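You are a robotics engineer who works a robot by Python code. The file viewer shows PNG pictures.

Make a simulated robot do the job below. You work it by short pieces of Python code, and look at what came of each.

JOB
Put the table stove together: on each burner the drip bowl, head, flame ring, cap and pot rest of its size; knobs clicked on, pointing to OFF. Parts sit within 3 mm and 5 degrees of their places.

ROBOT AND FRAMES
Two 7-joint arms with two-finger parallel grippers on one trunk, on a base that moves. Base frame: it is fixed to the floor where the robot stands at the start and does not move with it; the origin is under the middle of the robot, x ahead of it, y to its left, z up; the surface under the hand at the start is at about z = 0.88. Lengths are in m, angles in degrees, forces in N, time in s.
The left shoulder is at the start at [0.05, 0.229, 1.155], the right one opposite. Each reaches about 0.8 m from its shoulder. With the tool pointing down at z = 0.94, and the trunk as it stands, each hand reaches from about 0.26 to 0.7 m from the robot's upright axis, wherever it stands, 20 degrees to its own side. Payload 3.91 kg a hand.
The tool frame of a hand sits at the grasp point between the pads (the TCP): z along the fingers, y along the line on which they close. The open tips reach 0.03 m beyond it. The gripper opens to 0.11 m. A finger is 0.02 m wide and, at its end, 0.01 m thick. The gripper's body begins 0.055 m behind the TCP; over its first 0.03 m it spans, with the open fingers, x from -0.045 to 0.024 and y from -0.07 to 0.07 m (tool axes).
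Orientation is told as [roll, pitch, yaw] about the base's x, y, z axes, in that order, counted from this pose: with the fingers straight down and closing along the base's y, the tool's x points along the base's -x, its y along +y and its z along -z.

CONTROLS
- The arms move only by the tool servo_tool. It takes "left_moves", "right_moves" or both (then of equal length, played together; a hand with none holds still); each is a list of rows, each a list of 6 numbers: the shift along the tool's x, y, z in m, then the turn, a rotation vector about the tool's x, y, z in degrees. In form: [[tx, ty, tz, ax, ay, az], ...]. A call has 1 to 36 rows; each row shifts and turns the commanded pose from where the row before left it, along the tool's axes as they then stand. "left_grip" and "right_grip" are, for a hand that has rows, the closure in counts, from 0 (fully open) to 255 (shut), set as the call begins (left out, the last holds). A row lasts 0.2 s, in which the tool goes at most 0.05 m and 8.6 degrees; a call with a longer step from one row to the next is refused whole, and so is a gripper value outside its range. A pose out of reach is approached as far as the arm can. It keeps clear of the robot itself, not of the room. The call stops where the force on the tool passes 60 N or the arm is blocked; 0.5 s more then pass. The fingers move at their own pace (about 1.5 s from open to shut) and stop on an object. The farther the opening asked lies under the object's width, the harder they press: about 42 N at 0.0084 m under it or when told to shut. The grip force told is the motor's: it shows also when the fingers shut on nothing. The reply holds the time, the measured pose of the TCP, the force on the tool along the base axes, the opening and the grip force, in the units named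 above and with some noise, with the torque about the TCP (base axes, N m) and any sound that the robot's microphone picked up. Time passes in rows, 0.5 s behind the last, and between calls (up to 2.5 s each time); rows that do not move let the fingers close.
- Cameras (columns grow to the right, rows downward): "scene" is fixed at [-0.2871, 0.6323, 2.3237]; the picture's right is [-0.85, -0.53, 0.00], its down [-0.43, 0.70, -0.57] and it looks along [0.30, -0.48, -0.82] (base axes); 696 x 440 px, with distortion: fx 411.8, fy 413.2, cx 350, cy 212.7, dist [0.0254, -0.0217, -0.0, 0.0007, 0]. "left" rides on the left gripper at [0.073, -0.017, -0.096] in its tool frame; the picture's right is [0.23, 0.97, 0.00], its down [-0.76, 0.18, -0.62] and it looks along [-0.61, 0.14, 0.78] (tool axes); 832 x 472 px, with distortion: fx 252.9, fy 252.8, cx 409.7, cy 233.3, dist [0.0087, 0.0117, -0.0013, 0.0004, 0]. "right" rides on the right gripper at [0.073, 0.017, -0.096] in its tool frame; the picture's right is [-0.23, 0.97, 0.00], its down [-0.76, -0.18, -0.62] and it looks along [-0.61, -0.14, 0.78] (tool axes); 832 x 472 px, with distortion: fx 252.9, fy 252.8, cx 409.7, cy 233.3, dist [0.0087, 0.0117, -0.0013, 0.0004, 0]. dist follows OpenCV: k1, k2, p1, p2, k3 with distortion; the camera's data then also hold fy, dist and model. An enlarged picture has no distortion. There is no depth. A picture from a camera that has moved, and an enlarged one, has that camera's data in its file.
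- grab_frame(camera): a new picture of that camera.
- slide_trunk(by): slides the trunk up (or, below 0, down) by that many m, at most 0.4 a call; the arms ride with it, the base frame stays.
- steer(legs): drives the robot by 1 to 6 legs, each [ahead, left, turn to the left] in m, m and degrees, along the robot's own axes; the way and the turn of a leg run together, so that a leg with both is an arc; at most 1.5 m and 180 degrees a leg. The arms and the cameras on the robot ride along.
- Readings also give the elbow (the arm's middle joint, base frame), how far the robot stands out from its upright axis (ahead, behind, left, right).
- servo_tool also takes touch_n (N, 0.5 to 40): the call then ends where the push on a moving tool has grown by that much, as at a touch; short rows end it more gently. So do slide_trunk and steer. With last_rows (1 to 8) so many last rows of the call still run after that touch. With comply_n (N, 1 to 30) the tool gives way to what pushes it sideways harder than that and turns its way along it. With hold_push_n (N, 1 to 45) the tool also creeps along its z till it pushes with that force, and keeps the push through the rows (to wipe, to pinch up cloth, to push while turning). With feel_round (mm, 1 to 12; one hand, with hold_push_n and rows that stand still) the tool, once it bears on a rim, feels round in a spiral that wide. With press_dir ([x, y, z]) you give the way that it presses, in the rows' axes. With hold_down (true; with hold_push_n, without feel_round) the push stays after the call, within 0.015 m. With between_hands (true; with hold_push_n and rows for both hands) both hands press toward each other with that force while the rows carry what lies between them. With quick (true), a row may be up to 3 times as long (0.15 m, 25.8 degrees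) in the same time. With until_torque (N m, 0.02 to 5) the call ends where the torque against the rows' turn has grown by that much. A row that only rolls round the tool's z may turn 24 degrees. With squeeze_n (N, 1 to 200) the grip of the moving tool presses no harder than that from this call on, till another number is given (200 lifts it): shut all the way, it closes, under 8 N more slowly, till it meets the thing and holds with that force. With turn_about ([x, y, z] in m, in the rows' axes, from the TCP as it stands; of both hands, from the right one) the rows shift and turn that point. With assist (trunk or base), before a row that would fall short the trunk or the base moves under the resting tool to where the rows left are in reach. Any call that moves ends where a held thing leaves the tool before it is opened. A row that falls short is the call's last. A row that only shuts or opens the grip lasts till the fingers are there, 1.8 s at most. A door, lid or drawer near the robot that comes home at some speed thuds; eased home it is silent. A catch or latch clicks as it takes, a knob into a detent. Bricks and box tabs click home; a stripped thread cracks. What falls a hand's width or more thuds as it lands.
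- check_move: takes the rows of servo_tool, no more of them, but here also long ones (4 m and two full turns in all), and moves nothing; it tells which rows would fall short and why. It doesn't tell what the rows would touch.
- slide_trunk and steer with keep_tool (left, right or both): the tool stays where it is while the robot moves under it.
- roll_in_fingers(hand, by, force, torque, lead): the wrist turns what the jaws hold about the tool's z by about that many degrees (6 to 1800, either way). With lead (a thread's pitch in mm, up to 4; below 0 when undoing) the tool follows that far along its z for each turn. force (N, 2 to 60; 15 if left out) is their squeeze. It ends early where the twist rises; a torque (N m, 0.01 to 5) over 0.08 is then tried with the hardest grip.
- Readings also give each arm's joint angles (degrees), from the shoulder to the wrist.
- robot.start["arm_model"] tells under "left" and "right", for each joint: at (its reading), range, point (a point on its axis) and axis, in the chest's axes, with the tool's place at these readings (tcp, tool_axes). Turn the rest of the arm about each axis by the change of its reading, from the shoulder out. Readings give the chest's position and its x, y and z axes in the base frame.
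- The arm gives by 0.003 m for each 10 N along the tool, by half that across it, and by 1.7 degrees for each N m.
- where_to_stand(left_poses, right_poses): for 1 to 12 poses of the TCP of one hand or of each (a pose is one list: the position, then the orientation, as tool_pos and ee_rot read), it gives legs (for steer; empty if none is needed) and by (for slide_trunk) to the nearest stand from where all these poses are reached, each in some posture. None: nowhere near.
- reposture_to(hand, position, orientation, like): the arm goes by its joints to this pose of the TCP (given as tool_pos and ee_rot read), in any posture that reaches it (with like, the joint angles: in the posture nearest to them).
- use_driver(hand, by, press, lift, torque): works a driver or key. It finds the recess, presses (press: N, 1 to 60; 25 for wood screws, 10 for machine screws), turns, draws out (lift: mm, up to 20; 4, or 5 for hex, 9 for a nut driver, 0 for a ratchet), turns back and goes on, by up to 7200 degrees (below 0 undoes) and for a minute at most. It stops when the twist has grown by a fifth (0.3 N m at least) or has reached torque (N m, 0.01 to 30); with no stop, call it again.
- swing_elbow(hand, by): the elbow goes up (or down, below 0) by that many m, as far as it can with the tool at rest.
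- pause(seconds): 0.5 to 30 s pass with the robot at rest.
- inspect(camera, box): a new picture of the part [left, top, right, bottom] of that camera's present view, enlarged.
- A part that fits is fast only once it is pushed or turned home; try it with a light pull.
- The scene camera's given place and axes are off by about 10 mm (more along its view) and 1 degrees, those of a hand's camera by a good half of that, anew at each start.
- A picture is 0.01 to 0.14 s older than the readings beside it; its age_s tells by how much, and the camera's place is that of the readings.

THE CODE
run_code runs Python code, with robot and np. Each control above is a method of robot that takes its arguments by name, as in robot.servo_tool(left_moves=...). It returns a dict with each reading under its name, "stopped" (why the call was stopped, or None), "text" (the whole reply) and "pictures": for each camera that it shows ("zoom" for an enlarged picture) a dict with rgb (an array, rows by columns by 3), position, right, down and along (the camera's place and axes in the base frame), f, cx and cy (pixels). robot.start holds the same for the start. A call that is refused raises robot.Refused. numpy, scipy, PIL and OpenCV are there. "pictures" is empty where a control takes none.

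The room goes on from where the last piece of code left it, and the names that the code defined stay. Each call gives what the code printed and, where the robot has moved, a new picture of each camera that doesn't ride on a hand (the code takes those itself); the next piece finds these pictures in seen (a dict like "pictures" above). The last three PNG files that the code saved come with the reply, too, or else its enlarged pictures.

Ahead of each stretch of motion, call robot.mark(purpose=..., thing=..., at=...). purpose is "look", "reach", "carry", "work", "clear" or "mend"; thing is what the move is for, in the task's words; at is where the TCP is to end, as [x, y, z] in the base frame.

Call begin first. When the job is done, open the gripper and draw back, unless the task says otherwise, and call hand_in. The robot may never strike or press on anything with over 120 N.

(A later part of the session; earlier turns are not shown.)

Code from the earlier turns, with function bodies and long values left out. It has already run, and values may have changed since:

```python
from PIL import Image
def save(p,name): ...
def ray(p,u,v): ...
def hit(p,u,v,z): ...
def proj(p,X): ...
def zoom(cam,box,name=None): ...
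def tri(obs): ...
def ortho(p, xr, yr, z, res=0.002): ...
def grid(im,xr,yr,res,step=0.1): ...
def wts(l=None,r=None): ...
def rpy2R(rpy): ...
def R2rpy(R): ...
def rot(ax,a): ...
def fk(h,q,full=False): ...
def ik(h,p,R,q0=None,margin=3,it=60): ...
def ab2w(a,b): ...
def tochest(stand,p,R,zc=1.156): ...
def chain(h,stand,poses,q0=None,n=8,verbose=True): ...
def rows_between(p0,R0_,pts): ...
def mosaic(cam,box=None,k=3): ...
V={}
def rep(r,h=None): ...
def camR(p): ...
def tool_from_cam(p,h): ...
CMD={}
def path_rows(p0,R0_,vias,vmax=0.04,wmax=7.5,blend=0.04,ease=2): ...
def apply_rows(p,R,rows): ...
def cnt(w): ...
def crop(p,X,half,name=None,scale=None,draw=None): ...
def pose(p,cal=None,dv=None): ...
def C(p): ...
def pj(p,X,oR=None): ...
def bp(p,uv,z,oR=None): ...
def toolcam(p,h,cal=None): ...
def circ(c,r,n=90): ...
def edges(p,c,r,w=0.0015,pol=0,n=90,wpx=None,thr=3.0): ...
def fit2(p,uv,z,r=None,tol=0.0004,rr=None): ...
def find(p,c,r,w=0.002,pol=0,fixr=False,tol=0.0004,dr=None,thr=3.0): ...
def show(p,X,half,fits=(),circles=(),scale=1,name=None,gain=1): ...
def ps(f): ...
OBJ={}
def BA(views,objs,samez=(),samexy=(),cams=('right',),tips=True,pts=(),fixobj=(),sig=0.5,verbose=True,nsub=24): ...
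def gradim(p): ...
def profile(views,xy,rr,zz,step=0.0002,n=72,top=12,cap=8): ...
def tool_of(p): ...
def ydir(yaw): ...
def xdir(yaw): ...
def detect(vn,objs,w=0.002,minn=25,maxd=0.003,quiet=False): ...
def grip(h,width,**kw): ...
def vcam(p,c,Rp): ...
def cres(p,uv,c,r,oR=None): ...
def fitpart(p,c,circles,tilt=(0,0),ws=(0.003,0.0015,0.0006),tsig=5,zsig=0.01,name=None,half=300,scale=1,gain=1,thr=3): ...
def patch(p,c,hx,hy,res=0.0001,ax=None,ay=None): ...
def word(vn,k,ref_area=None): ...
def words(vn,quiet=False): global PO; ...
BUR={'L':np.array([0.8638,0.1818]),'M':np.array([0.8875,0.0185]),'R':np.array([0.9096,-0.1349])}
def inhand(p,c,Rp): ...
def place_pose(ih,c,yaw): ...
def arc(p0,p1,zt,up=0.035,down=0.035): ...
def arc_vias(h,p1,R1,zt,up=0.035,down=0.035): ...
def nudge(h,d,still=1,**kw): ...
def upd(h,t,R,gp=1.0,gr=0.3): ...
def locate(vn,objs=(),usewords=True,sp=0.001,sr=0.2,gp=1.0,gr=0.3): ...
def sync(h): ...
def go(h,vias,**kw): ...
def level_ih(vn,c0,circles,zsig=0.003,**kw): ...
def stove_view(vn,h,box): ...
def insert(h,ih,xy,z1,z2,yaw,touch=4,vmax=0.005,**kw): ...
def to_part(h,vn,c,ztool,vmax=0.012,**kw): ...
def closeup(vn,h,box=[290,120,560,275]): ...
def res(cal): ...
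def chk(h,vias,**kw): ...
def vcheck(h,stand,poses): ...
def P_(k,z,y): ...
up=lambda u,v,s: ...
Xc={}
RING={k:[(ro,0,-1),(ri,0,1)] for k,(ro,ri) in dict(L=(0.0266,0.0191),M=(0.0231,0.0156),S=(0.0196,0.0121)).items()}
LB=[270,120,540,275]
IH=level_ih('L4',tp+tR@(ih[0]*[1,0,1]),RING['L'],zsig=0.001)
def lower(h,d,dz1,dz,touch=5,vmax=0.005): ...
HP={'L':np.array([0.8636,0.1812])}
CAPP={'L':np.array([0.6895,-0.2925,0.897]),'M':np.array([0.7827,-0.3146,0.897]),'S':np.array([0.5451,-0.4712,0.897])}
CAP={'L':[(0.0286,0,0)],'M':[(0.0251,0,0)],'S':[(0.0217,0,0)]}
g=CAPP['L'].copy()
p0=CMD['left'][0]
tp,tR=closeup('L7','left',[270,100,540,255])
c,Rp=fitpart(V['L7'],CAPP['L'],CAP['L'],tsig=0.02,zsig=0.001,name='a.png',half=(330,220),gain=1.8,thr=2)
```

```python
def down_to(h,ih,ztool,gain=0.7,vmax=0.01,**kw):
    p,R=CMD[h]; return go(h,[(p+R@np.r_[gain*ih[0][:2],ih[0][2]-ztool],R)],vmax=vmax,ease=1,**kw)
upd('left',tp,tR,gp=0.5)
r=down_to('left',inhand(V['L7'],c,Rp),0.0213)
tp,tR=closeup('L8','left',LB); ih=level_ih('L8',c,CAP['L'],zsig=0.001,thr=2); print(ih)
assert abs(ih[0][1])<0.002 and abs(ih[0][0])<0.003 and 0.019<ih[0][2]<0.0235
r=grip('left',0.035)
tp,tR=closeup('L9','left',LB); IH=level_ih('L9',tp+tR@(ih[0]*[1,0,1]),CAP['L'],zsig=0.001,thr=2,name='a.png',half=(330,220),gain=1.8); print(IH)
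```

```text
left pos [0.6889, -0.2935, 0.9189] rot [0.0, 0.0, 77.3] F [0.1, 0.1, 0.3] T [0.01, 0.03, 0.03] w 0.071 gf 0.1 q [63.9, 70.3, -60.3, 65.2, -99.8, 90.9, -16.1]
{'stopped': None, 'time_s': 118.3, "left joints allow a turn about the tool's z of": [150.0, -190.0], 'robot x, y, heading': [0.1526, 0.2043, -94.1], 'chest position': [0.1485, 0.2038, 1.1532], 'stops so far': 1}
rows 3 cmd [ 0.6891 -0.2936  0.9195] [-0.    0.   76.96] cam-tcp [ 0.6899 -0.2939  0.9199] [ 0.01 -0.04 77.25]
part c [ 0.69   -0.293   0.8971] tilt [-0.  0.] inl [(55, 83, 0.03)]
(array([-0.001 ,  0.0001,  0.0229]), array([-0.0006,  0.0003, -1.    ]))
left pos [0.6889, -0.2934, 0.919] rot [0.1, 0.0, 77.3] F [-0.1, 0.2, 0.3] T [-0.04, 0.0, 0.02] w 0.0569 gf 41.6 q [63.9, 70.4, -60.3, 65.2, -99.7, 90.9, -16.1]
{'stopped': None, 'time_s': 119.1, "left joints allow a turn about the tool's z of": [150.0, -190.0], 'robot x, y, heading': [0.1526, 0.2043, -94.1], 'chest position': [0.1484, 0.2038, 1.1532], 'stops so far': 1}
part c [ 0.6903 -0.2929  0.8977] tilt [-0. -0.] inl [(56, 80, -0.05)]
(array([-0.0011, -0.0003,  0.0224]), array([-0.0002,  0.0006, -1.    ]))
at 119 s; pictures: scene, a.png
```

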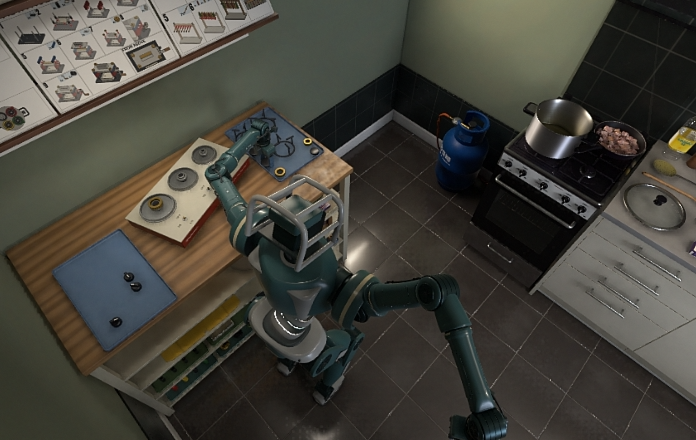

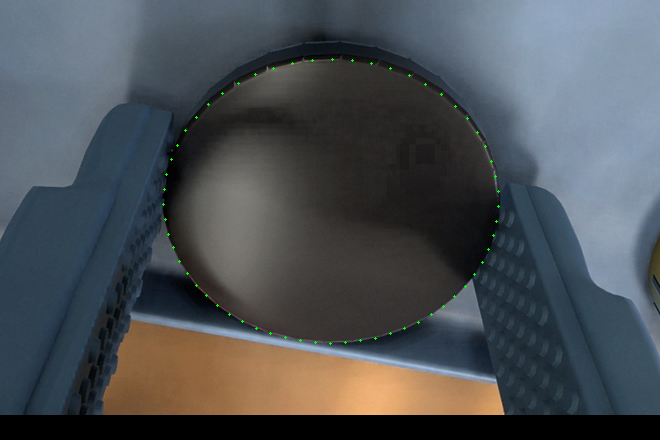

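```python
upd('left',tp,tR,gp=0.5)
tgt,Rt=place_pose(IH,[*HP['L'],1.010],72)
robot.mark(purpose='carry',thing='large burner cap',at=(tgt-[0,0,0.014]).tolist())
p0,R0_=CMD['left']
r=go('left',[(p0+[0,0,0.07],R0_),(p0+[0.02,0.06,0.125],R0_),(tgt+[-0.025,-0.07,0.025],Rt),(tgt+[0,0,0.018],Rt),(tgt,Rt)],vmax=0.04,blend=0.02,ease=3)
stove_view('L10','left',[200,0,800,300])
tp,tR=tool_of(V['L10']); c,Rp=fitpart(V['L10'],tp+tR@IH[0],CAP['L'],tsig=0.3,zsig=0.001,thr=2); print('offset mm',((c[:2]-HP['L'])*1000).round(1),inhand(V['L10'],c,Rp))
print('rim',ps(find(V['L10'],np.r_[BUR['L'],0.9668],0.063,0.002,0,dr=0.0006)))
f=find(V['L10'],np.r_[BUR['L'],0.990],0.0266,0.002,-1,dr=0.0006,fixr=True); print('ring',ps(f))
show(V['L10'],c-[0,0,0.015],(400,280),fits=[f],circles=[([*HP['L'],0.990],0.0266),([*HP['L'],0.990],0.0193)],name='a.png',gain=1.3,scale=1);
```

```text
left pos [0.862, 0.1829, 1.03] rot [-0.1, -0.1, 72.2] F [-0.4, 0.1, -0.8] T [0.01, -0.03, -0.03] w 0.0569 gf 41.8 q [82.1, 139.0, -78.6, 79.7, -85.4, 97.0, -72.1]
{'stopped': None, 'time_s': 123.3, "left joints allow a turn about the tool's z of": [100.0, -320.0], 'robot x, y, heading': [0.1527, 0.2043, -94.1], 'chest position': [0.1492, 0.2029, 1.1484], 'stops so far': 1}
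rows 19 cmd [0.863  0.1803 1.0324] [ 0.03 -0.01 72.  ] cam-tcp [0.861  0.1822 1.031 ] [-0.3  -0.13 72.21]
L10  OFF_L [ 1.  -0.1] HI_L [ 1.3 -0.3] LO_L [ 1.4 -0.1]
L10 dv [-0.3 -0.2  0.6] [0.02 0.09 0.03] cost 0.4 n 0 3 tcp [0.8605 0.1821 1.0316] [-0.2  -0.12 72.23]
   err vs cmd mm [-2.6  1.8 -0.8]
part c [0.8611 0.1827 1.0097] tilt [-1.01  0.07] inl [(59, 85, 0.02)]
offset mm [-2.5  1.5] (array([-0.0007, -0.0003,  0.0219]), array([-0.0193,  0.0006, -0.9998]))
rim c [0.8636 0.183  0.9668] r 0.0631 n 67 rms 0.04
ring c [0.8645 0.1804 0.99  ] r 0.0266 n 29 rms 0.19
at 123 s; pictures: scene, a.png
```

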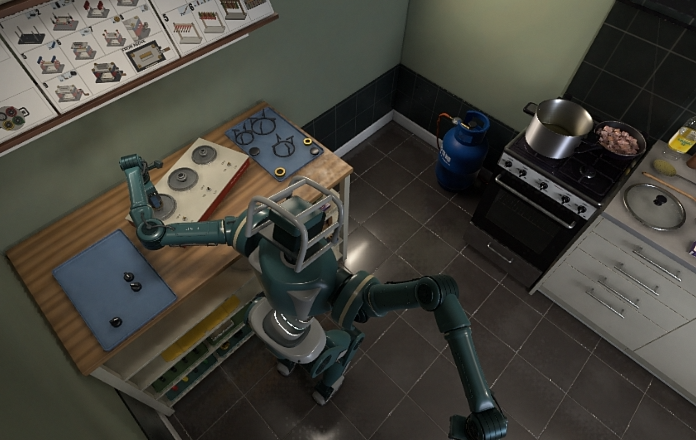

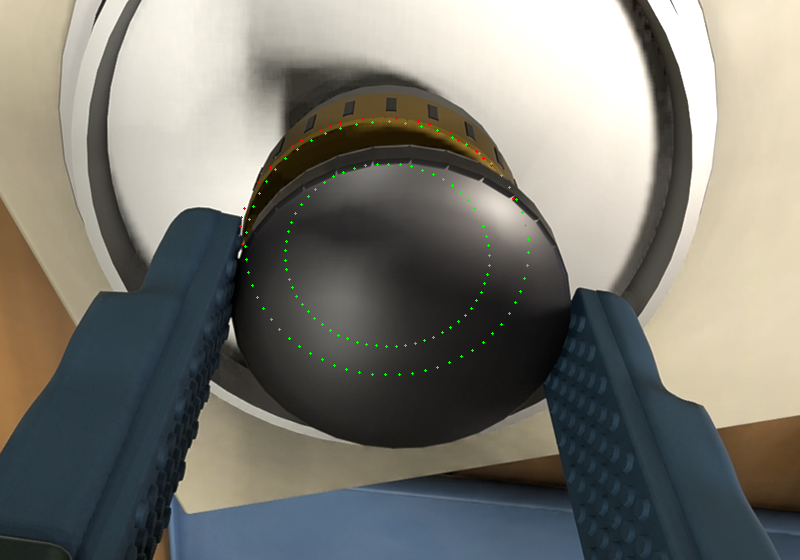

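```python
RP={'L':np.array([0.8639,0.1807])}
def held(vn,ih):
    tp,tR=tool_of(V[vn]); return tp+tR@ih[0]
IH=((IH[0]+inhand(V['L10'],c,Rp)[0])/2,IH[1]); c=held('L10',IH); print(c)
p0,Rn=CMD['left']
r=go('left',[(p0+np.r_[0.85*(RP['L']-c[:2]),1.0035-c[2]],Rn)],vmax=0.006,ease=0)
stove_view('L11','left',[200,0,800,300]); c=held('L11',IH); print(c,'offset',((c[:2]-RP['L'])*1000).round(1))
```

```text
[0.8611 0.1829 1.0095]
left pos [0.8637, 0.1812, 1.0253] rot [0.0, -0.1, 72.2] F [-0.5, 0.7, -0.9] T [-0.02, 0.04, 0.03] w 0.0569 gf 41.8 q [82.5, 138.3, -79.5, 79.1, -85.6, 96.3, -72.2]
{'stopped': None, 'time_s': 124.0, "left joints allow a turn about the tool's z of": [100.0, -320.0], 'robot x, y, heading': [0.1526, 0.2043, -94.1], 'chest position': [0.1492, 0.203, 1.1484], 'stops so far': 1}
rows 2 cmd [0.8628 0.1802 1.0256] [-0.04 -0.04 72.07] cam-tcp [0.864  0.1796 1.0253] [-0.18 -0.12 72.2 ]
L11  OFF_L [ 1.6 -0.8] HI_L [ 1.8 -1. ] LO_L [ 1.9 -0.8]
L11 dv [-0.9  0.4  0.4] [0.07 0.11 0.  ] cost 0.7 n 0 3 tcp [0.863  0.1801 1.0258] [-0.05 -0.15 72.2 ]
   err vs cmd mm [ 0.1 -0.2  0.2]
[0.8636 0.1809 1.0037] offset [-0.3  0.2]
at 124 s; pictures: scene, 542_zoom.png, 543_zoom.png, 544_zoom.png
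```

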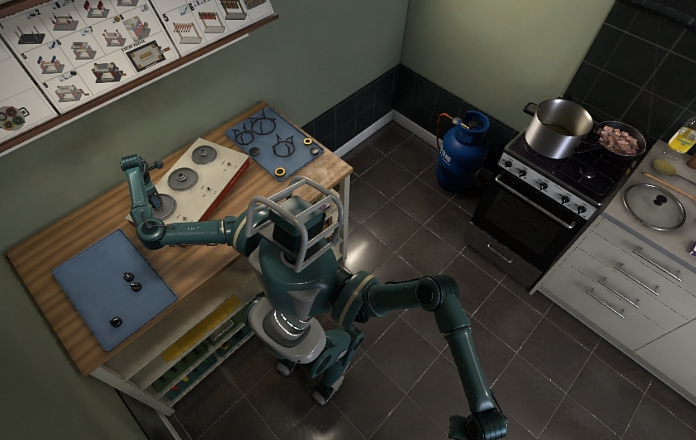

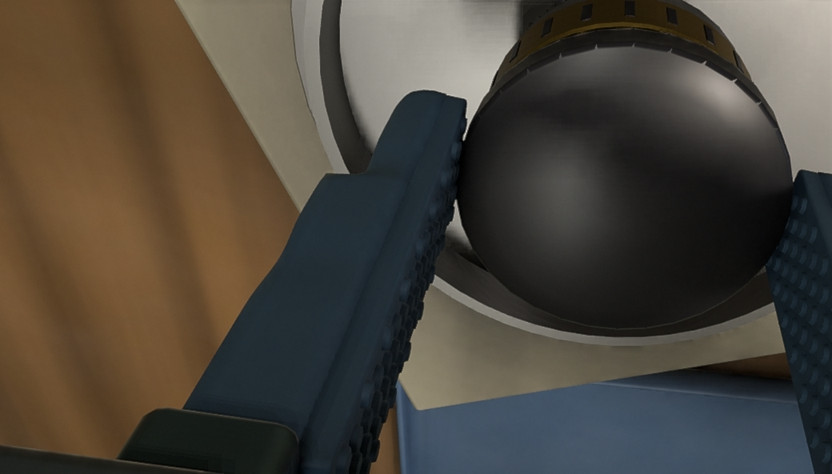

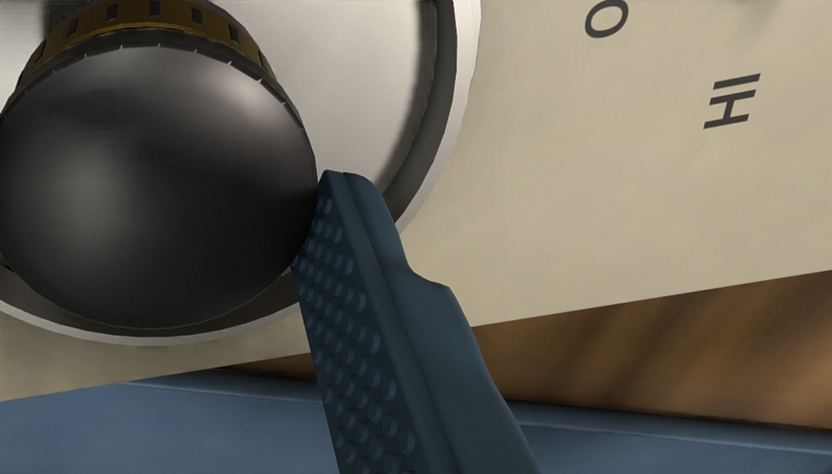

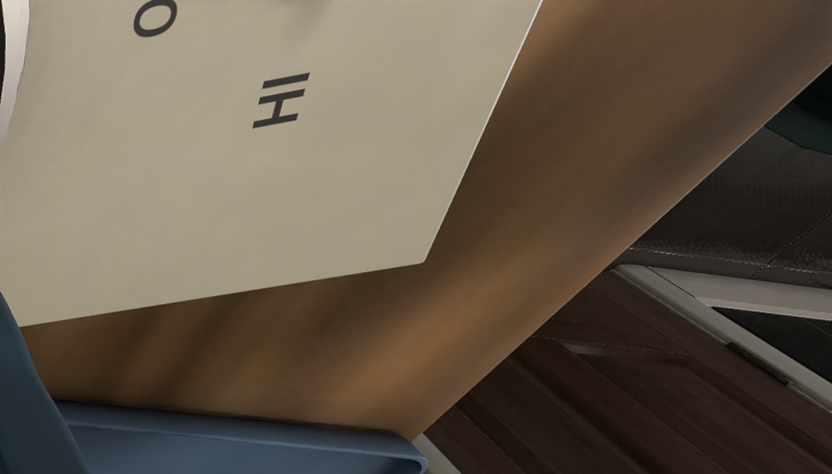

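```python
r=lower('left',[0,0],0.002,c[2]-0.993,touch=5,vmax=0.004)
stove_view('L12','left',[200,0,800,300]); c=held('L12',IH); print(c,'offset',((c[:2]-RP['L'])*1000).round(1))
c2,Rp=fitpart(V['L12'],c,CAP['L'],tsig=0.3,zsig=0.001,thr=2)
show(V['L12'],c-[0,0,0.01],(300,220),name='a.png',gain=1.5,scale=1);
```

```text
left pos [0.8643, 0.181, 1.0205] rot [-0.1, -0.1, 72.3] F [-0.4, 0.5, 0.9] T [-0.01, 0.04, 0.01] w 0.0569 gf 42.3 q [82.7, 138.3, -80.5, 79.3, -85.6, 95.5, -72.1]
{'stopped': "stopped in row 4 (left hand): the force on the tool changed by as much as was asked; the commanded pose now lies on the row's line, as far along as the tool got", 'time_s': 125.4, "left joints allow a turn about the tool's z of": [100.0, -320.0], 'robot x, y, heading': [0.1526, 0.2043, -94.1], 'chest position': [0.1489, 0.203, 1.1483], 'stops so far': 1, 'stopped in row 4 (left hand)': "the force on the tool changed by as much as was asked; the commanded pose now lies on the row's line, as far along as the tool got"}
rows 4 cmd [0.8642 0.1801 1.0202] [-0.1  -0.07 72.11] cam-tcp [0.8641 0.1792 1.0199] [-0.24 -0.05 72.11]
L12  OFF_L [ 0.8 -0.5] HI_L [ 1.  -0.7] LO_L [ 0.9 -0.4]
L12 dv [-0.2  0.1  0.5] [0.09 0.02 0.06] cost 0.6 n 0 3 tcp [0.8637 0.1795 1.0205] [-0.2  -0.13 72.17]
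   err vs cmd mm [-0.5 -0.6  0.3]
[0.8644 0.1803 0.9984] offset [ 0.5 -0.4]
part c [0.8643 0.18   0.9988] tilt [-1.42  0.09] inl [(57, 86, 0.04)]
at 125 s; pictures: scene, a.png
```

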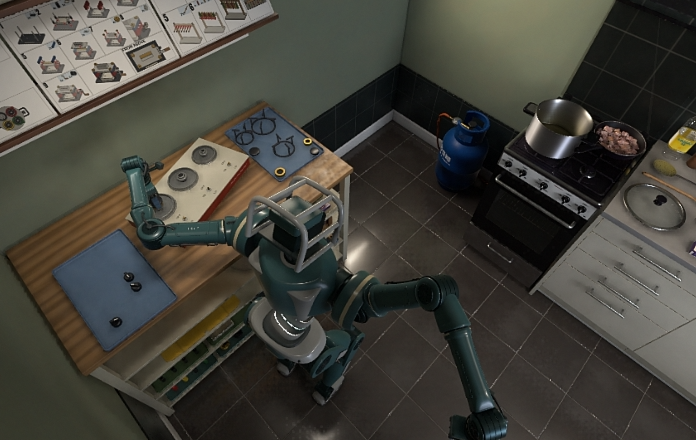

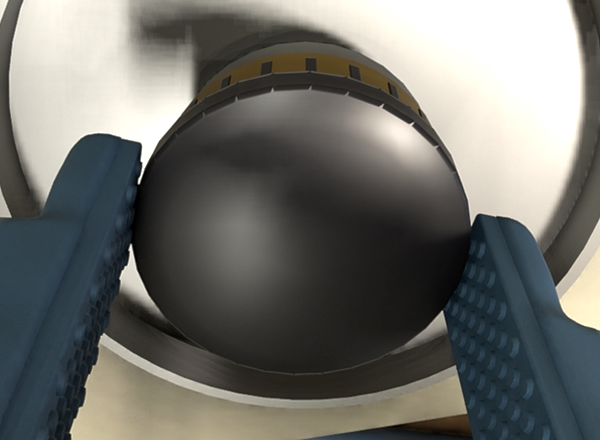

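```python
profile(['L9','L8'],[0.6901,-0.2929],(0.026,0.031),(0.886,0.90),top=4,cap=20)
xr=(0.49,0.75);yr=(-0.56,-0.22)
ims=[]
for v in ('L2','L1'):
    im=grid((ortho(C(V[v]),xr,yr,0.896,0.0005)*1.3).clip(0,255).astype(np.uint8),xr,yr,0.0005,0.05); ims.append(im)
Image.fromarray(np.hstack(ims)).save('a.png')
```

```text
[((28.6), (897.2), (8.4)), ((30.0), (894.8), (4.8)), ((28.8), (891.2), (3.4)), ((26.0), (888.2), (1.8))]
at 125 s; pictures: a.png
```

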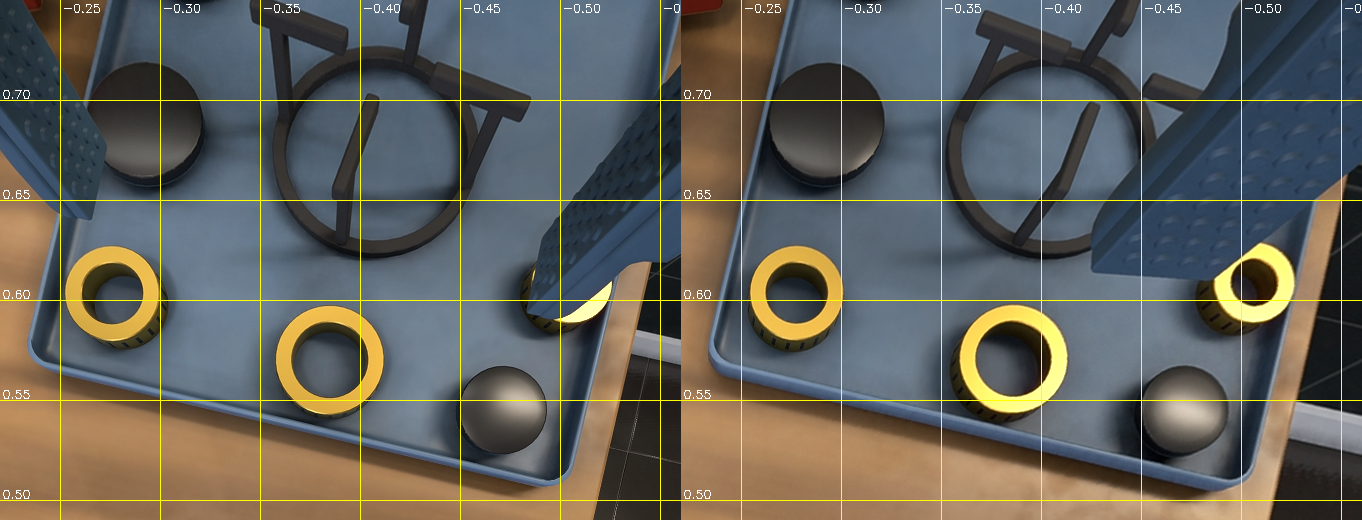

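```python
robot.mark(purpose='clear',thing='large burner cap',at=(CMD['left'][0]+[0,0,0.03]).tolist())
r=grip('left',0.067)
stove_view('L13','left',[200,0,800,300])
c2,Rp=fitpart(V['L13'],c,CAP['L'],tsig=0.3,zsig=0.002,thr=2)
c2,Rp=fitpart(V['L13'],c,CAP['L'],tsig=0.02,zsig=0.002,thr=2)
c3,Rp=fitpart(V['L12'],c,CAP['L'],tsig=0.02,zsig=0.002,thr=2)
Image.fromarray(np.hstack([show(V[v],c-[0,0,0.01],(220,200),gain=1.5,scale=1.2) for v in ('L12','L13')])).save('a.png')
```

```text
left pos [0.8643, 0.1811, 1.0205] rot [0.0, 0.0, 72.3] F [-0.3, -0.7, 0.9] T [0.01, 0.03, 0.0] w 0.0665 gf 0.1 q [82.8, 138.3, -80.5, 79.2, -85.6, 95.5, -72.1]
{'stopped': None, 'time_s': 126.0, "left joints allow a turn about the tool's z of": [100.0, -320.0], 'robot x, y, heading': [0.1526, 0.2043, -94.1], 'chest position': [0.149, 0.203, 1.1484], 'stops so far': 1}
L13  OFF_L [ 0.7 -0.5] HI_L [ 0.9 -0.7] LO_L [ 0.8 -0.3]
L13 dv [-0.3  0.2  0.4] [0.09 0.01 0.07] cost 0.6 n 0 3 tcp [0.8636 0.1796 1.0204] [-0.17 -0.12 72.2 ]
   err vs cmd mm [-0.1  0.1 -0.1]
part c [0.8642 0.1796 0.9987] tilt [-0.53  0.01] inl [(57, 72, 0.04)]
part c [0.8642 0.1795 0.9986] tilt [-0. -0.] inl [(56, 68, -0.03)]
part c [0.8645 0.1805 0.998 ] tilt [-0.  0.] inl [(47, 85, 0.03)]
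at 126 s; pictures: scene, a.png
```

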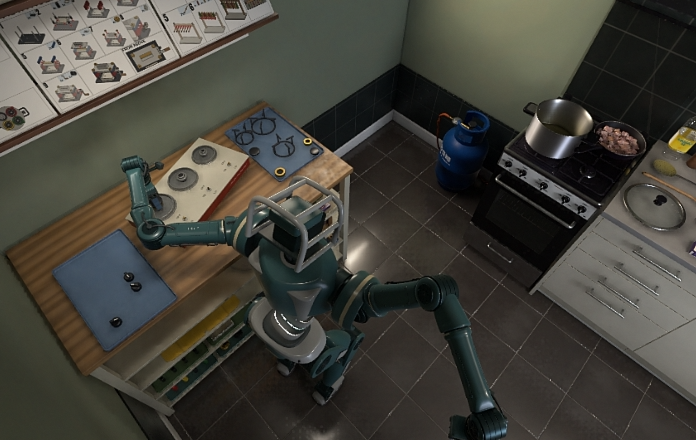

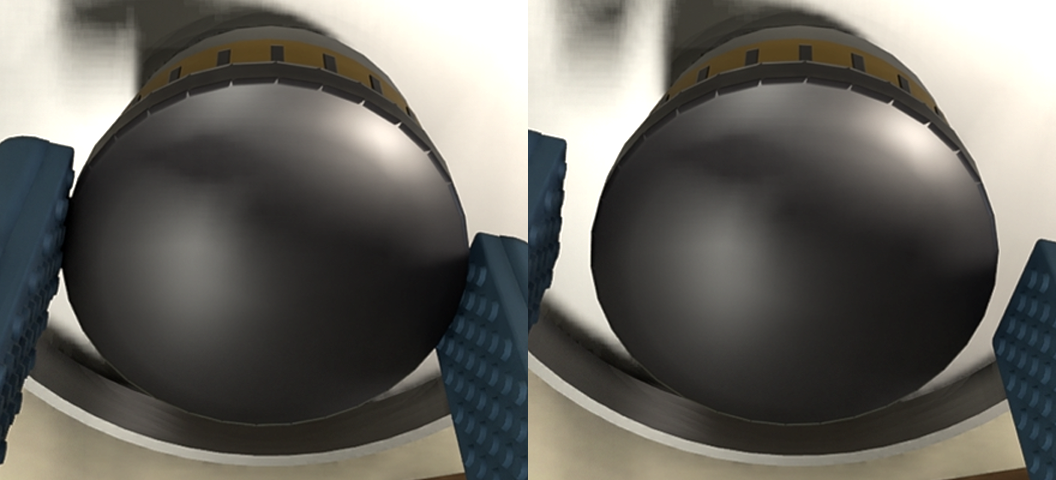

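```python
g=OBJ['rMo'][:3].copy(); g[2]=0.9195
robot.mark(purpose='reach',thing='medium flame ring',at=g.tolist())
p0=CMD['left'][0]
r=go('left',[(p0+[0,0,0.03],[0,0,72]),(p0+[-0.03,-0.05,0.035],[0,0,73]),(g+[0.03,0.05,0.11],[0,0,77]),(g+[0,0,0.06],[0,0,77]),(g+[0,0,0.03],[0,0,77])],vmax=0.04,blend=0.02,ease=3)
tp,tR=closeup('L14','left',[270,100,540,255]); c,Rp=fitpart(V['L14'],OBJ['rMo'][:3],RING['M'],tsig=0.02,zsig=0.001,name='a.png',half=(400,220),gain=1.3); ih=inhand(V['L14'],c,Rp); print(ih)
zoom('scene',[110,180,226,253],'b.png');
```

```text
left pos [0.6028, -0.2778, 0.951] rot [0.3, 0.0, 77.0] F [-0.3, -1.2, -0.5] T [0.01, 0.0, 0.0] w 0.0665 gf 0.1 q [67.2, 73.8, -64.2, 85.8, -96.2, 93.3, 1.5]
{'stopped': None, 'time_s': 129.9, "left joints allow a turn about the tool's z of": [170.0, -170.0], 'robot x, y, heading': [0.1527, 0.2043, -94.1], 'chest position': [0.1495, 0.2035, 1.1573], 'stops so far': 1}
rows 18 cmd [ 0.6023 -0.2771  0.9495] [ 0.  0. 77.] cam-tcp [ 0.603  -0.2763  0.9497] [ 0.21 -0.11 76.91]
part c [ 0.6029 -0.2764  0.8966] tilt [ 0. -0.] inl [(53, 90, -0.16), (63, 78, 0.34)]
(array([ 0.0002, -0.0001,  0.0531]), array([-0.0018,  0.0037, -1.    ]))
at 130 s; pictures: scene, a.png, b.png
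```

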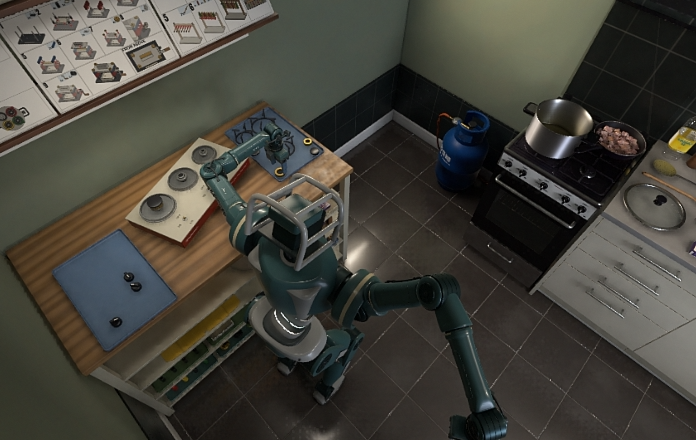

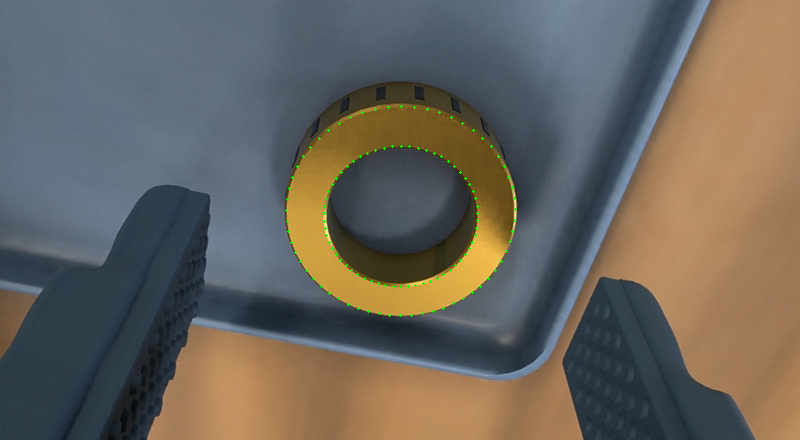

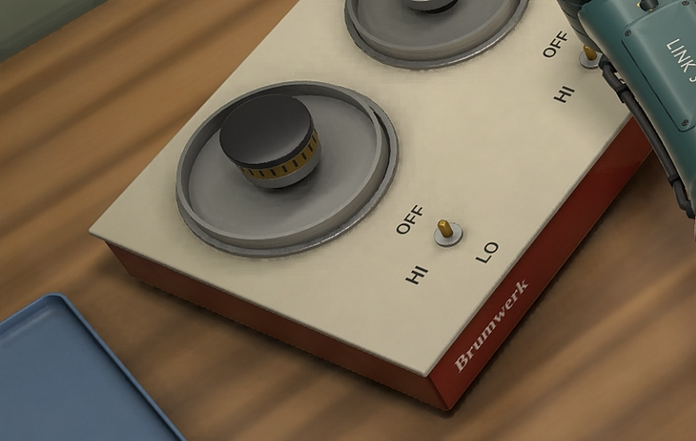

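```python
q=crop(C(V['L14']),c,(400,220)); q['cam']='none'; q.pop('dv',None)
for uv in [(612,200),(575,268),(640,170)]: print('rim in tool',tR.T@(bp(q,uv,c[2]-0.003)[0]-tp))
upd('left',tp,tR,gp=0.5)
r=down_to('left',(np.array([0.0002,-0.0012,0.052]),None),0.0203,width=0.056,vmax=0.008,touch_n=6)
tp,tR=closeup('L15','left',LB); ih=level_ih('L15',OBJ['rMo'][:3],RING['M'],zsig=0.001,name='a.png',half=(330,220),scale=0.8); print(ih)
```

```text
rim in tool [0.0129 0.0413 0.0563]
rim in tool [-0.0037  0.0398  0.0563]
rim in tool [0.0202 0.0442 0.0563]
left pos [0.6057, -0.276, 0.9184] rot [0.2, 0.0, 77.0] F [0.3, 0.2, -0.2] T [-0.02, 0.0, 0.03] w 0.0555 gf 0.1 q [63.7, 73.5, -65.4, 84.8, -96.9, 88.6, 0.9]
{'stopped': None, 'time_s': 131.6, "left joints allow a turn about the tool's z of": [170.0, -170.0], 'robot x, y, heading': [0.1526, 0.2043, -94.1], 'chest position': [0.1495, 0.2035, 1.1573], 'stops so far': 1}
rows 5 cmd [ 0.6034 -0.277   0.9179] [ 0.06 -0.03 76.97] cam-tcp [ 0.6055 -0.2761  0.9182] [ 0.12 -0.09 76.88]
part c [ 0.6033 -0.2761  0.8975] tilt [-0. -0.] inl [(52, 81, -0.13), (49, 66, 0.21)]
(array([0.0005, 0.0021, 0.0207]), array([-0.0016,  0.0022, -1.    ]))
at 132 s; pictures: scene, a.png
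```

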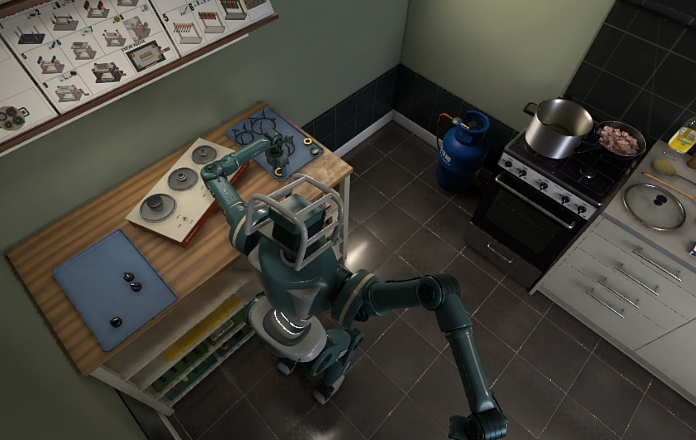

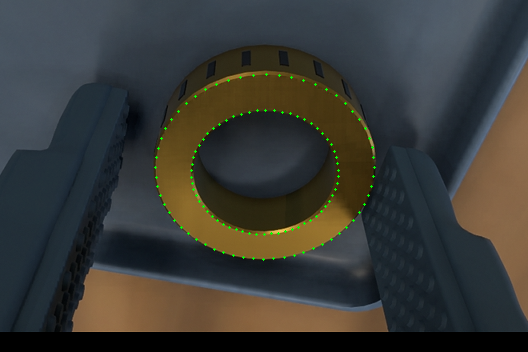

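```python
r=grip('left',0.025)
assert r['left_gripper_force']>20 and r['left_width']>0.042
tp,tR=closeup('L16','left',LB); IH=level_ih('L16',tp+tR@(ih[0]*[1,0,1]),RING['M'],zsig=0.001); print(IH)
upd('left',tp,tR,gp=0.5)
tgt,Rt=place_pose(IH,[*BUR['M'],1.003],77)
robot.mark(purpose='carry',thing='medium flame ring',at=(tgt-[0,0,0.013]).tolist())
p0,R0_=CMD['left']
r=go('left',[(p0+[0,0,0.06],R0_),(p0+[0.05,0.05,0.125],Rt),(tgt+[-0.05,-0.05,0.025],Rt),(tgt+[0,0,0.018],Rt),(tgt,Rt)],vmax=0.04,blend=0.02,ease=3)
stove_view('L17','left',[200,0,800,340])
tp,tR=tool_of(V['L17']); c,Rp=fitpart(V['L17'],tp+tR@IH[0],RING['M'],tsig=0.1,zsig=0.001); print('offset mm',((c[:2]-BUR['M'])*1000).round(1),inhand(V['L17'],c,Rp))
print('rim',ps(find(V['L17'],np.r_[BUR['M'],0.9668],0.055,0.002,0,dr=0.0006)))
f=find(V['L17'],np.r_[BUR['M'],0.983],0.0105,0.002,1,dr=0.0003); print('head',ps(f))
show(V['L17'],c-[0,0,0.01],(500,380),fits=[f],circles=[([*BUR['M'],0.9762],0.0222)],name='a.png',gain=1.2,scale=0.9);
```

```text
left pos [0.6058, -0.2759, 0.9185] rot [0.3, 0.0, 77.0] F [-0.4, -0.2, -0.3] T [0.03, 0.02, -0.03] w 0.046 gf 42.2 q [63.7, 73.5, -65.4, 84.8, -96.9, 88.6, 0.9]
{'stopped': None, 'time_s': 132.4, "left joints allow a turn about the tool's z of": [170.0, -170.0], 'robot x, y, heading': [0.1527, 0.2043, -94.1], 'chest position': [0.1494, 0.2035, 1.1573], 'stops so far': 1}
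part c [ 0.6056 -0.2766  0.8978] tilt [ 0. -0.] inl [(47, 70, -0.15), (48, 63, 0.12)]
(array([ 0.0005, -0.0002,  0.0204]), array([-0.0012,  0.0026, -1.    ]))
left pos [0.8855, 0.0206, 1.0222] rot [0.2, -0.1, 77.0] F [-0.4, 0.7, -1.5] T [-0.02, 0.02, 0.0] w 0.046 gf 41.7 q [74.9, 115.3, -74.8, 67.7, -84.6, 94.0, -55.5]
{'stopped': None, 'time_s': 136.0, "left joints allow a turn about the tool's z of": [110.0, -230.0], 'robot x, y, heading': [0.1526, 0.2043, -94.1], 'chest position': [0.1491, 0.2031, 1.1562], 'stops so far': 1}
rows 16 cmd [0.8867 0.0192 1.0234] [ 0.15 -0.07 77.  ] cam-tcp [0.8865 0.0192 1.0215] [ 0.21 -0.06 76.99]
L17  HI_L [ 2.7 -1.9] LO_L [ 2.8 -1.8] OFF_M [ 2.1 -0.9] HI_M [ 2.5 -1.3] LO_M [ 2.5 -0.8]
L17 dv [-1.3  0.7  0.6] [-0.    0.12  0.05] cost 2.3 n 0 5 tcp [0.885  0.0199 1.0221] [ 0.32 -0.03 77.03]
   err vs cmd mm [-1.7  0.7 -1.3]
part c [0.8849 0.0194 1.0018] tilt [ 0.03 -0.  ] inl [(67, 73, 0.01), (84, 84, 0.02)]
offset mm [-1.8  0.6] (array([ 0.0005, -0.0001,  0.0203]), array([ 0.0001,  0.0055, -1.    ]))
rim c [0.8868 0.0189 0.9668] r 0.0549 n 69 rms 0.03
head c [0.8875 0.0191 0.983 ] r 0.0104 n 51 rms 0.06
at 136 s; pictures: scene, a.png
```

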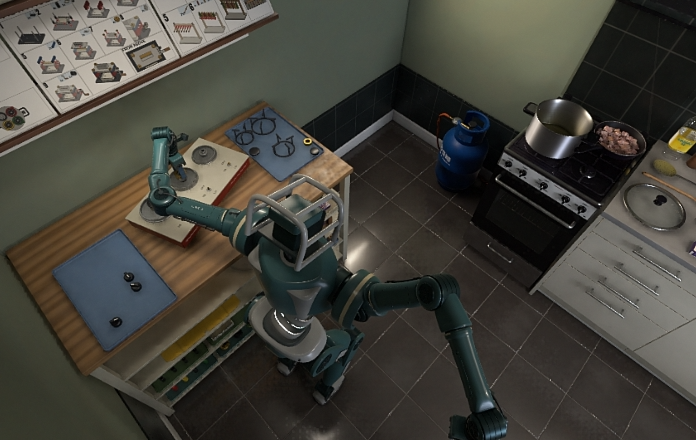

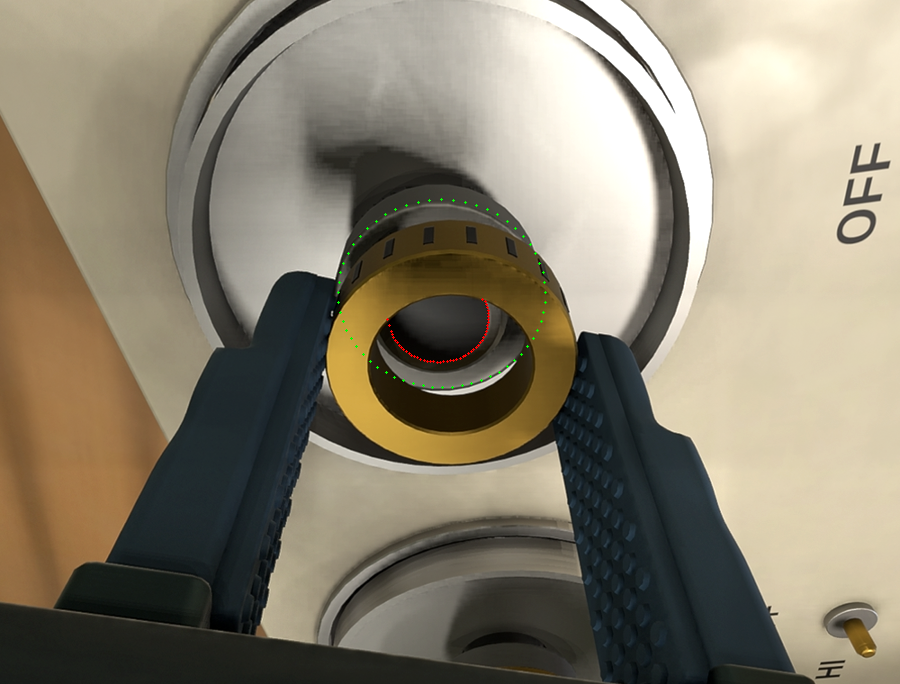

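```python
HP['M']=f['c'][:2].copy()
r=lower('left',0.75*(HP['M']-c[:2]),0.003,c[2]-0.987)
stove_view('L18','left',[200,0,800,300])
tp,tR=tool_of(V['L18']); c,Rp=fitpart(V['L18'],tp+tR@IH[0],RING['M'],tsig=0.1,zsig=0.001); print('offset mm',((c[:2]-HP['M'])*1000).round(1),inhand(V['L18'],c,Rp))
print('head',ps(find(V['L18'],np.r_[BUR['M'],0.983],0.0105,0.002,1,dr=0.0003)))
show(V['L18'],c-[0,0,0.01],(300,220),name='a.png',gain=1.2,scale=0.8);
```

```text
left pos [0.888, 0.018, 1.0108] rot [0.2, 0.0, 77.0] F [0.1, 0.0, 0.1] T [-0.01, -0.01, 0.01] w 0.046 gf 42.0 q [76.5, 114.8, -77.1, 67.3, -84.9, 92.9, -55.8]
{'stopped': "stopped in row 5 (left hand): the force on the tool changed by as much as was asked; the commanded pose now lies on the row's line, as far along as the tool got", 'time_s': 137.7, "left joints allow a turn about the tool's z of": [110.0, -230.0], 'robot x, y, heading': [0.1526, 0.2043, -94.1], 'chest position': [0.1492, 0.2029, 1.1534], 'stops so far': 1, 'stopped in row 5 (left hand)': "the force on the tool changed by as much as was asked; the commanded pose now lies on the row's line, as far along as the tool got"}
rows 5 cmd [0.8876 0.0181 1.0115] [ 0.2  -0.05 76.99] cam-tcp [0.8873 0.0181 1.0122] [ 0.21 -0.02 76.93]
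L18  OFF_M [-0.6 -0.5] HI_M [-0.7 -0.4] LO_M [-1.  -0.6]
L18 dv [-0.1  0.5 -0.7] [ 0.08 -0.06 -0.05] cost 0.7 n 0 3 tcp [0.8874 0.0187 1.0116] [ 0.17 -0.11 76.89]
   err vs cmd mm [-0.3  0.7  0.1]
part c [0.8873 0.0182 0.9912] tilt [ 0.3  -0.02] inl [(62, 71, 0.04), (86, 86, -0.08)]
offset mm [-0.1 -0.9] (array([ 0.0005, -0.0001,  0.0205]), array([ 0.0033,  0.0021, -1.    ]))
head c [0.8872 0.0188 0.983 ] r 0.0105 n 90 rms 0.01
at 138 s; pictures: scene, a.png
```

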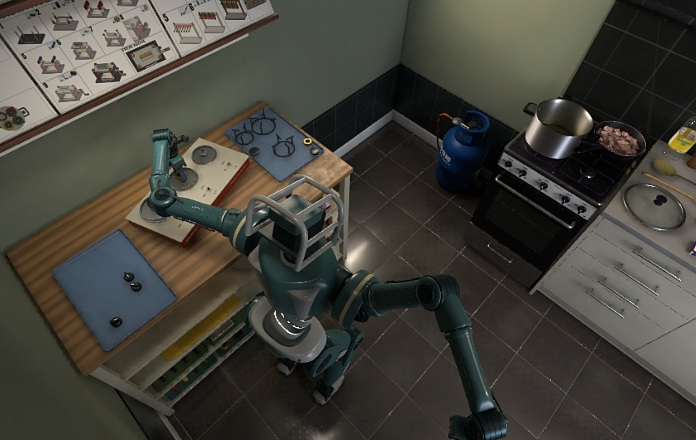

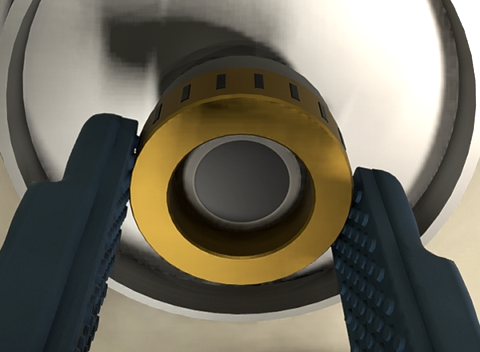

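```python
RP['M']=c[:2].copy()
print(tri([(C(V['L1']),557,480),(C(V['L2']),*up(639,537,0.65))]))
xr=(0.6,0.97);yr=(-0.57,-0.28)
ims=[grid((ortho(C(V[v]),xr,yr,0.936,0.0006)*1.5).clip(0,255).astype(np.uint8),xr,yr,0.0006,0.05) for v in ('L1','L2','R35')]
Image.fromarray(np.hstack(ims)).save('a.png')
ims=[grid((ortho(C(V[v]),xr,yr,0.891,0.0006)*1.5).clip(0,255).astype(np.uint8),xr,yr,0.0006,0.05) for v in ('L1','R0','R35')]
Image.fromarray(np.hstack(ims)).save('b.png')
```

```text
(array([ 0.6995, -0.354 ,  0.9418]), [0.1, 0.1])
at 138 s; pictures: a.png, b.png
```

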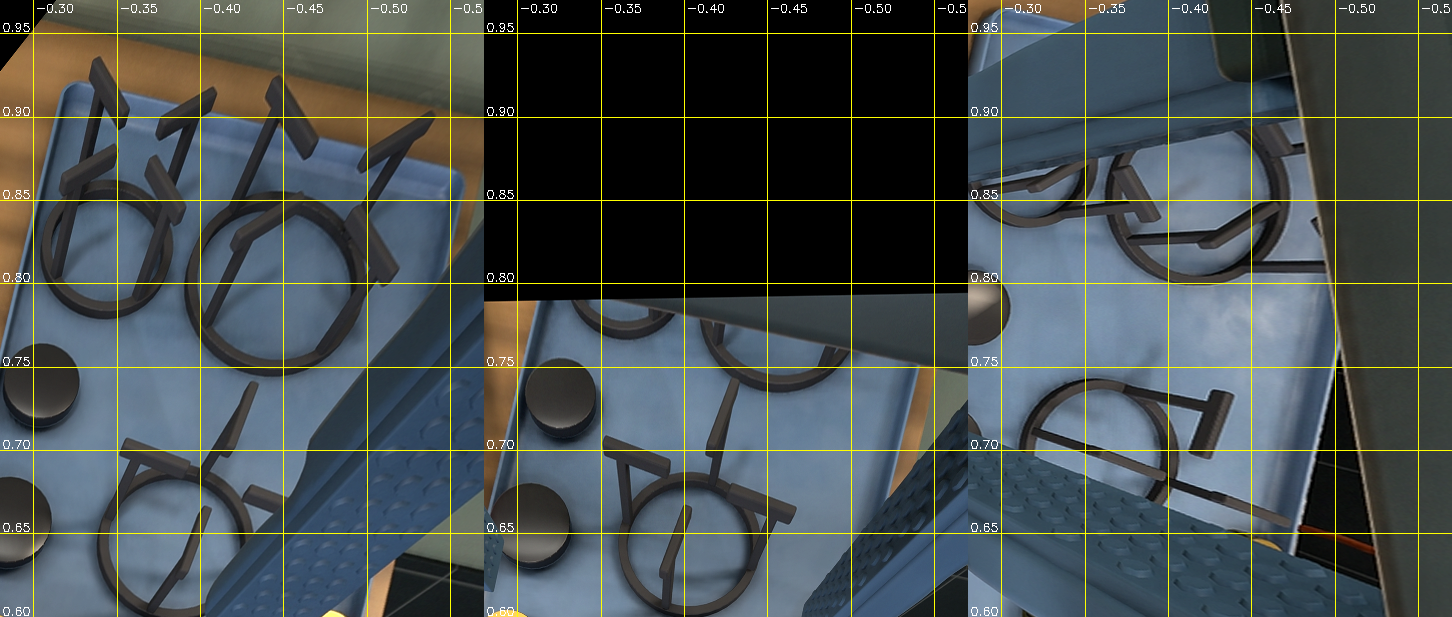

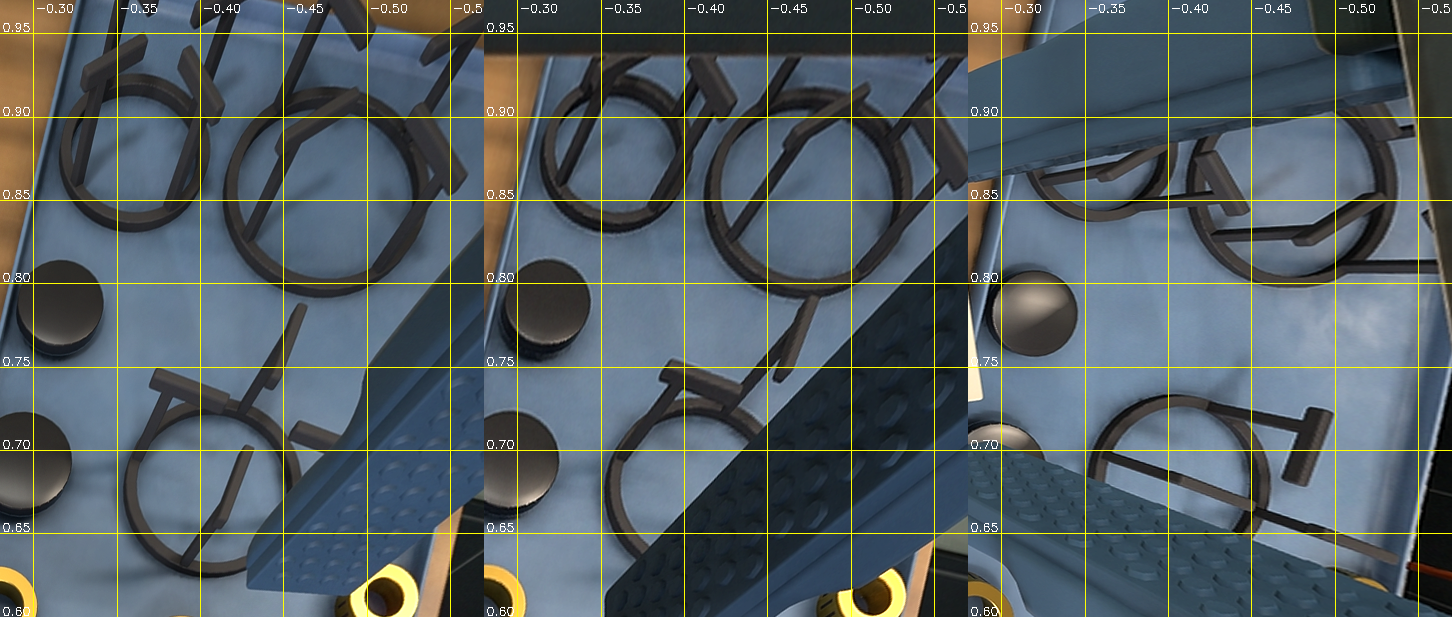

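```python
robot.mark(purpose='clear',thing='medium flame ring',at=[0.87,0.0,1.10])
r=grip('left',0.064)
p0=CMD['left'][0]
r=go('left',[(p0+[0,0,0.03],[0,0,77]),([0.872,0.018,1.10],[0,0,79])],vmax=0.03,blend=0.015,ease=2)
stove_view('L19','left',[200,0,800,340])
q=robot.grab_frame(camera='left')['pictures']['left']; q['cam']='left'
u,v=proj(C(q),[*HP['L'],0.99])[0]; print(u,v)
z=zoom('left',[int(u-69),int(v-39),int(u+69),int(v+39)]); z['cam']='left'; z['dv']=V['L19']['dv']; V['capL_side']=z
show(z,[*HP['L'],0.99],(300,200),circles=[([*RP['L'],0.9905],0.0288),([*RP['L'],0.9775],0.027)],name='a.png',gain=1.5,scale=1.5)
print(ps(find(V['L19'],np.r_[RP['M'],0.9905],0.0231,0.002,-1,dr=0.0006)),ps(find(V['L19'],np.r_[RP['M'],0.9905],0.0156,0.002,1,dr=0.0006)))
```

```text
left pos [0.888, 0.0181, 1.0108] rot [0.2, 0.0, 77.0] F [0.5, -0.8, 0.2] T [0.03, 0.03, 0.02] w 0.0639 gf 0.1 q [76.5, 114.8, -77.1, 67.2, -84.9, 92.9, -55.8]
{'stopped': None, 'time_s': 138.3, "left joints allow a turn about the tool's z of": [110.0, -230.0], 'robot x, y, heading': [0.1526, 0.2043, -94.1], 'chest position': [0.1492, 0.2029, 1.1535], 'stops so far': 1}
left pos [0.8728, 0.0189, 1.0991] rot [-0.1, 0.1, 79.1] F [0.1, 0.1, -0.4] T [0.0, 0.03, 0.0] w 0.0639 gf 0.1 q [62.5, 117.4, -56.8, 67.4, -81.7, 102.1, -52.3]
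{'stopped': None, 'time_s': 140.0, "left joints allow a turn about the tool's z of": [120.0, -230.0], 'robot x, y, heading': [0.1527, 0.2043, -94.1], 'chest position': [0.1493, 0.2029, 1.1532], 'stops so far': 1}
rows 6 cmd [0.872 0.018 1.1  ] [ 0.  0. 79.] cam-tcp [0.8728 0.0181 1.0989] [-0.18  0.12 78.99]
L19  LO_L [ 1.7 -0.3] OFF_M [ 1.2 -0.4] HI_M [ 1.4 -0.6] LO_M [ 1.2 -0.4]
L19 dv [-0.7  0.5 -0.1] [0.02 0.08 0.12] cost 1.2 n 0 4 tcp [0.8718 0.0187 1.0988] [-0.09  0.12 79.11]
   err vs cmd mm [-0.2  0.7 -1.2]
412.36226160988275 286.6765154256565
c [0.8871 0.0183 0.9905] r 0.0229 n 90 rms 0.04 c [0.8871 0.0185 0.9905] r 0.0155 n 87 rms 0.02
at 140 s; pictures: scene, a.png
```

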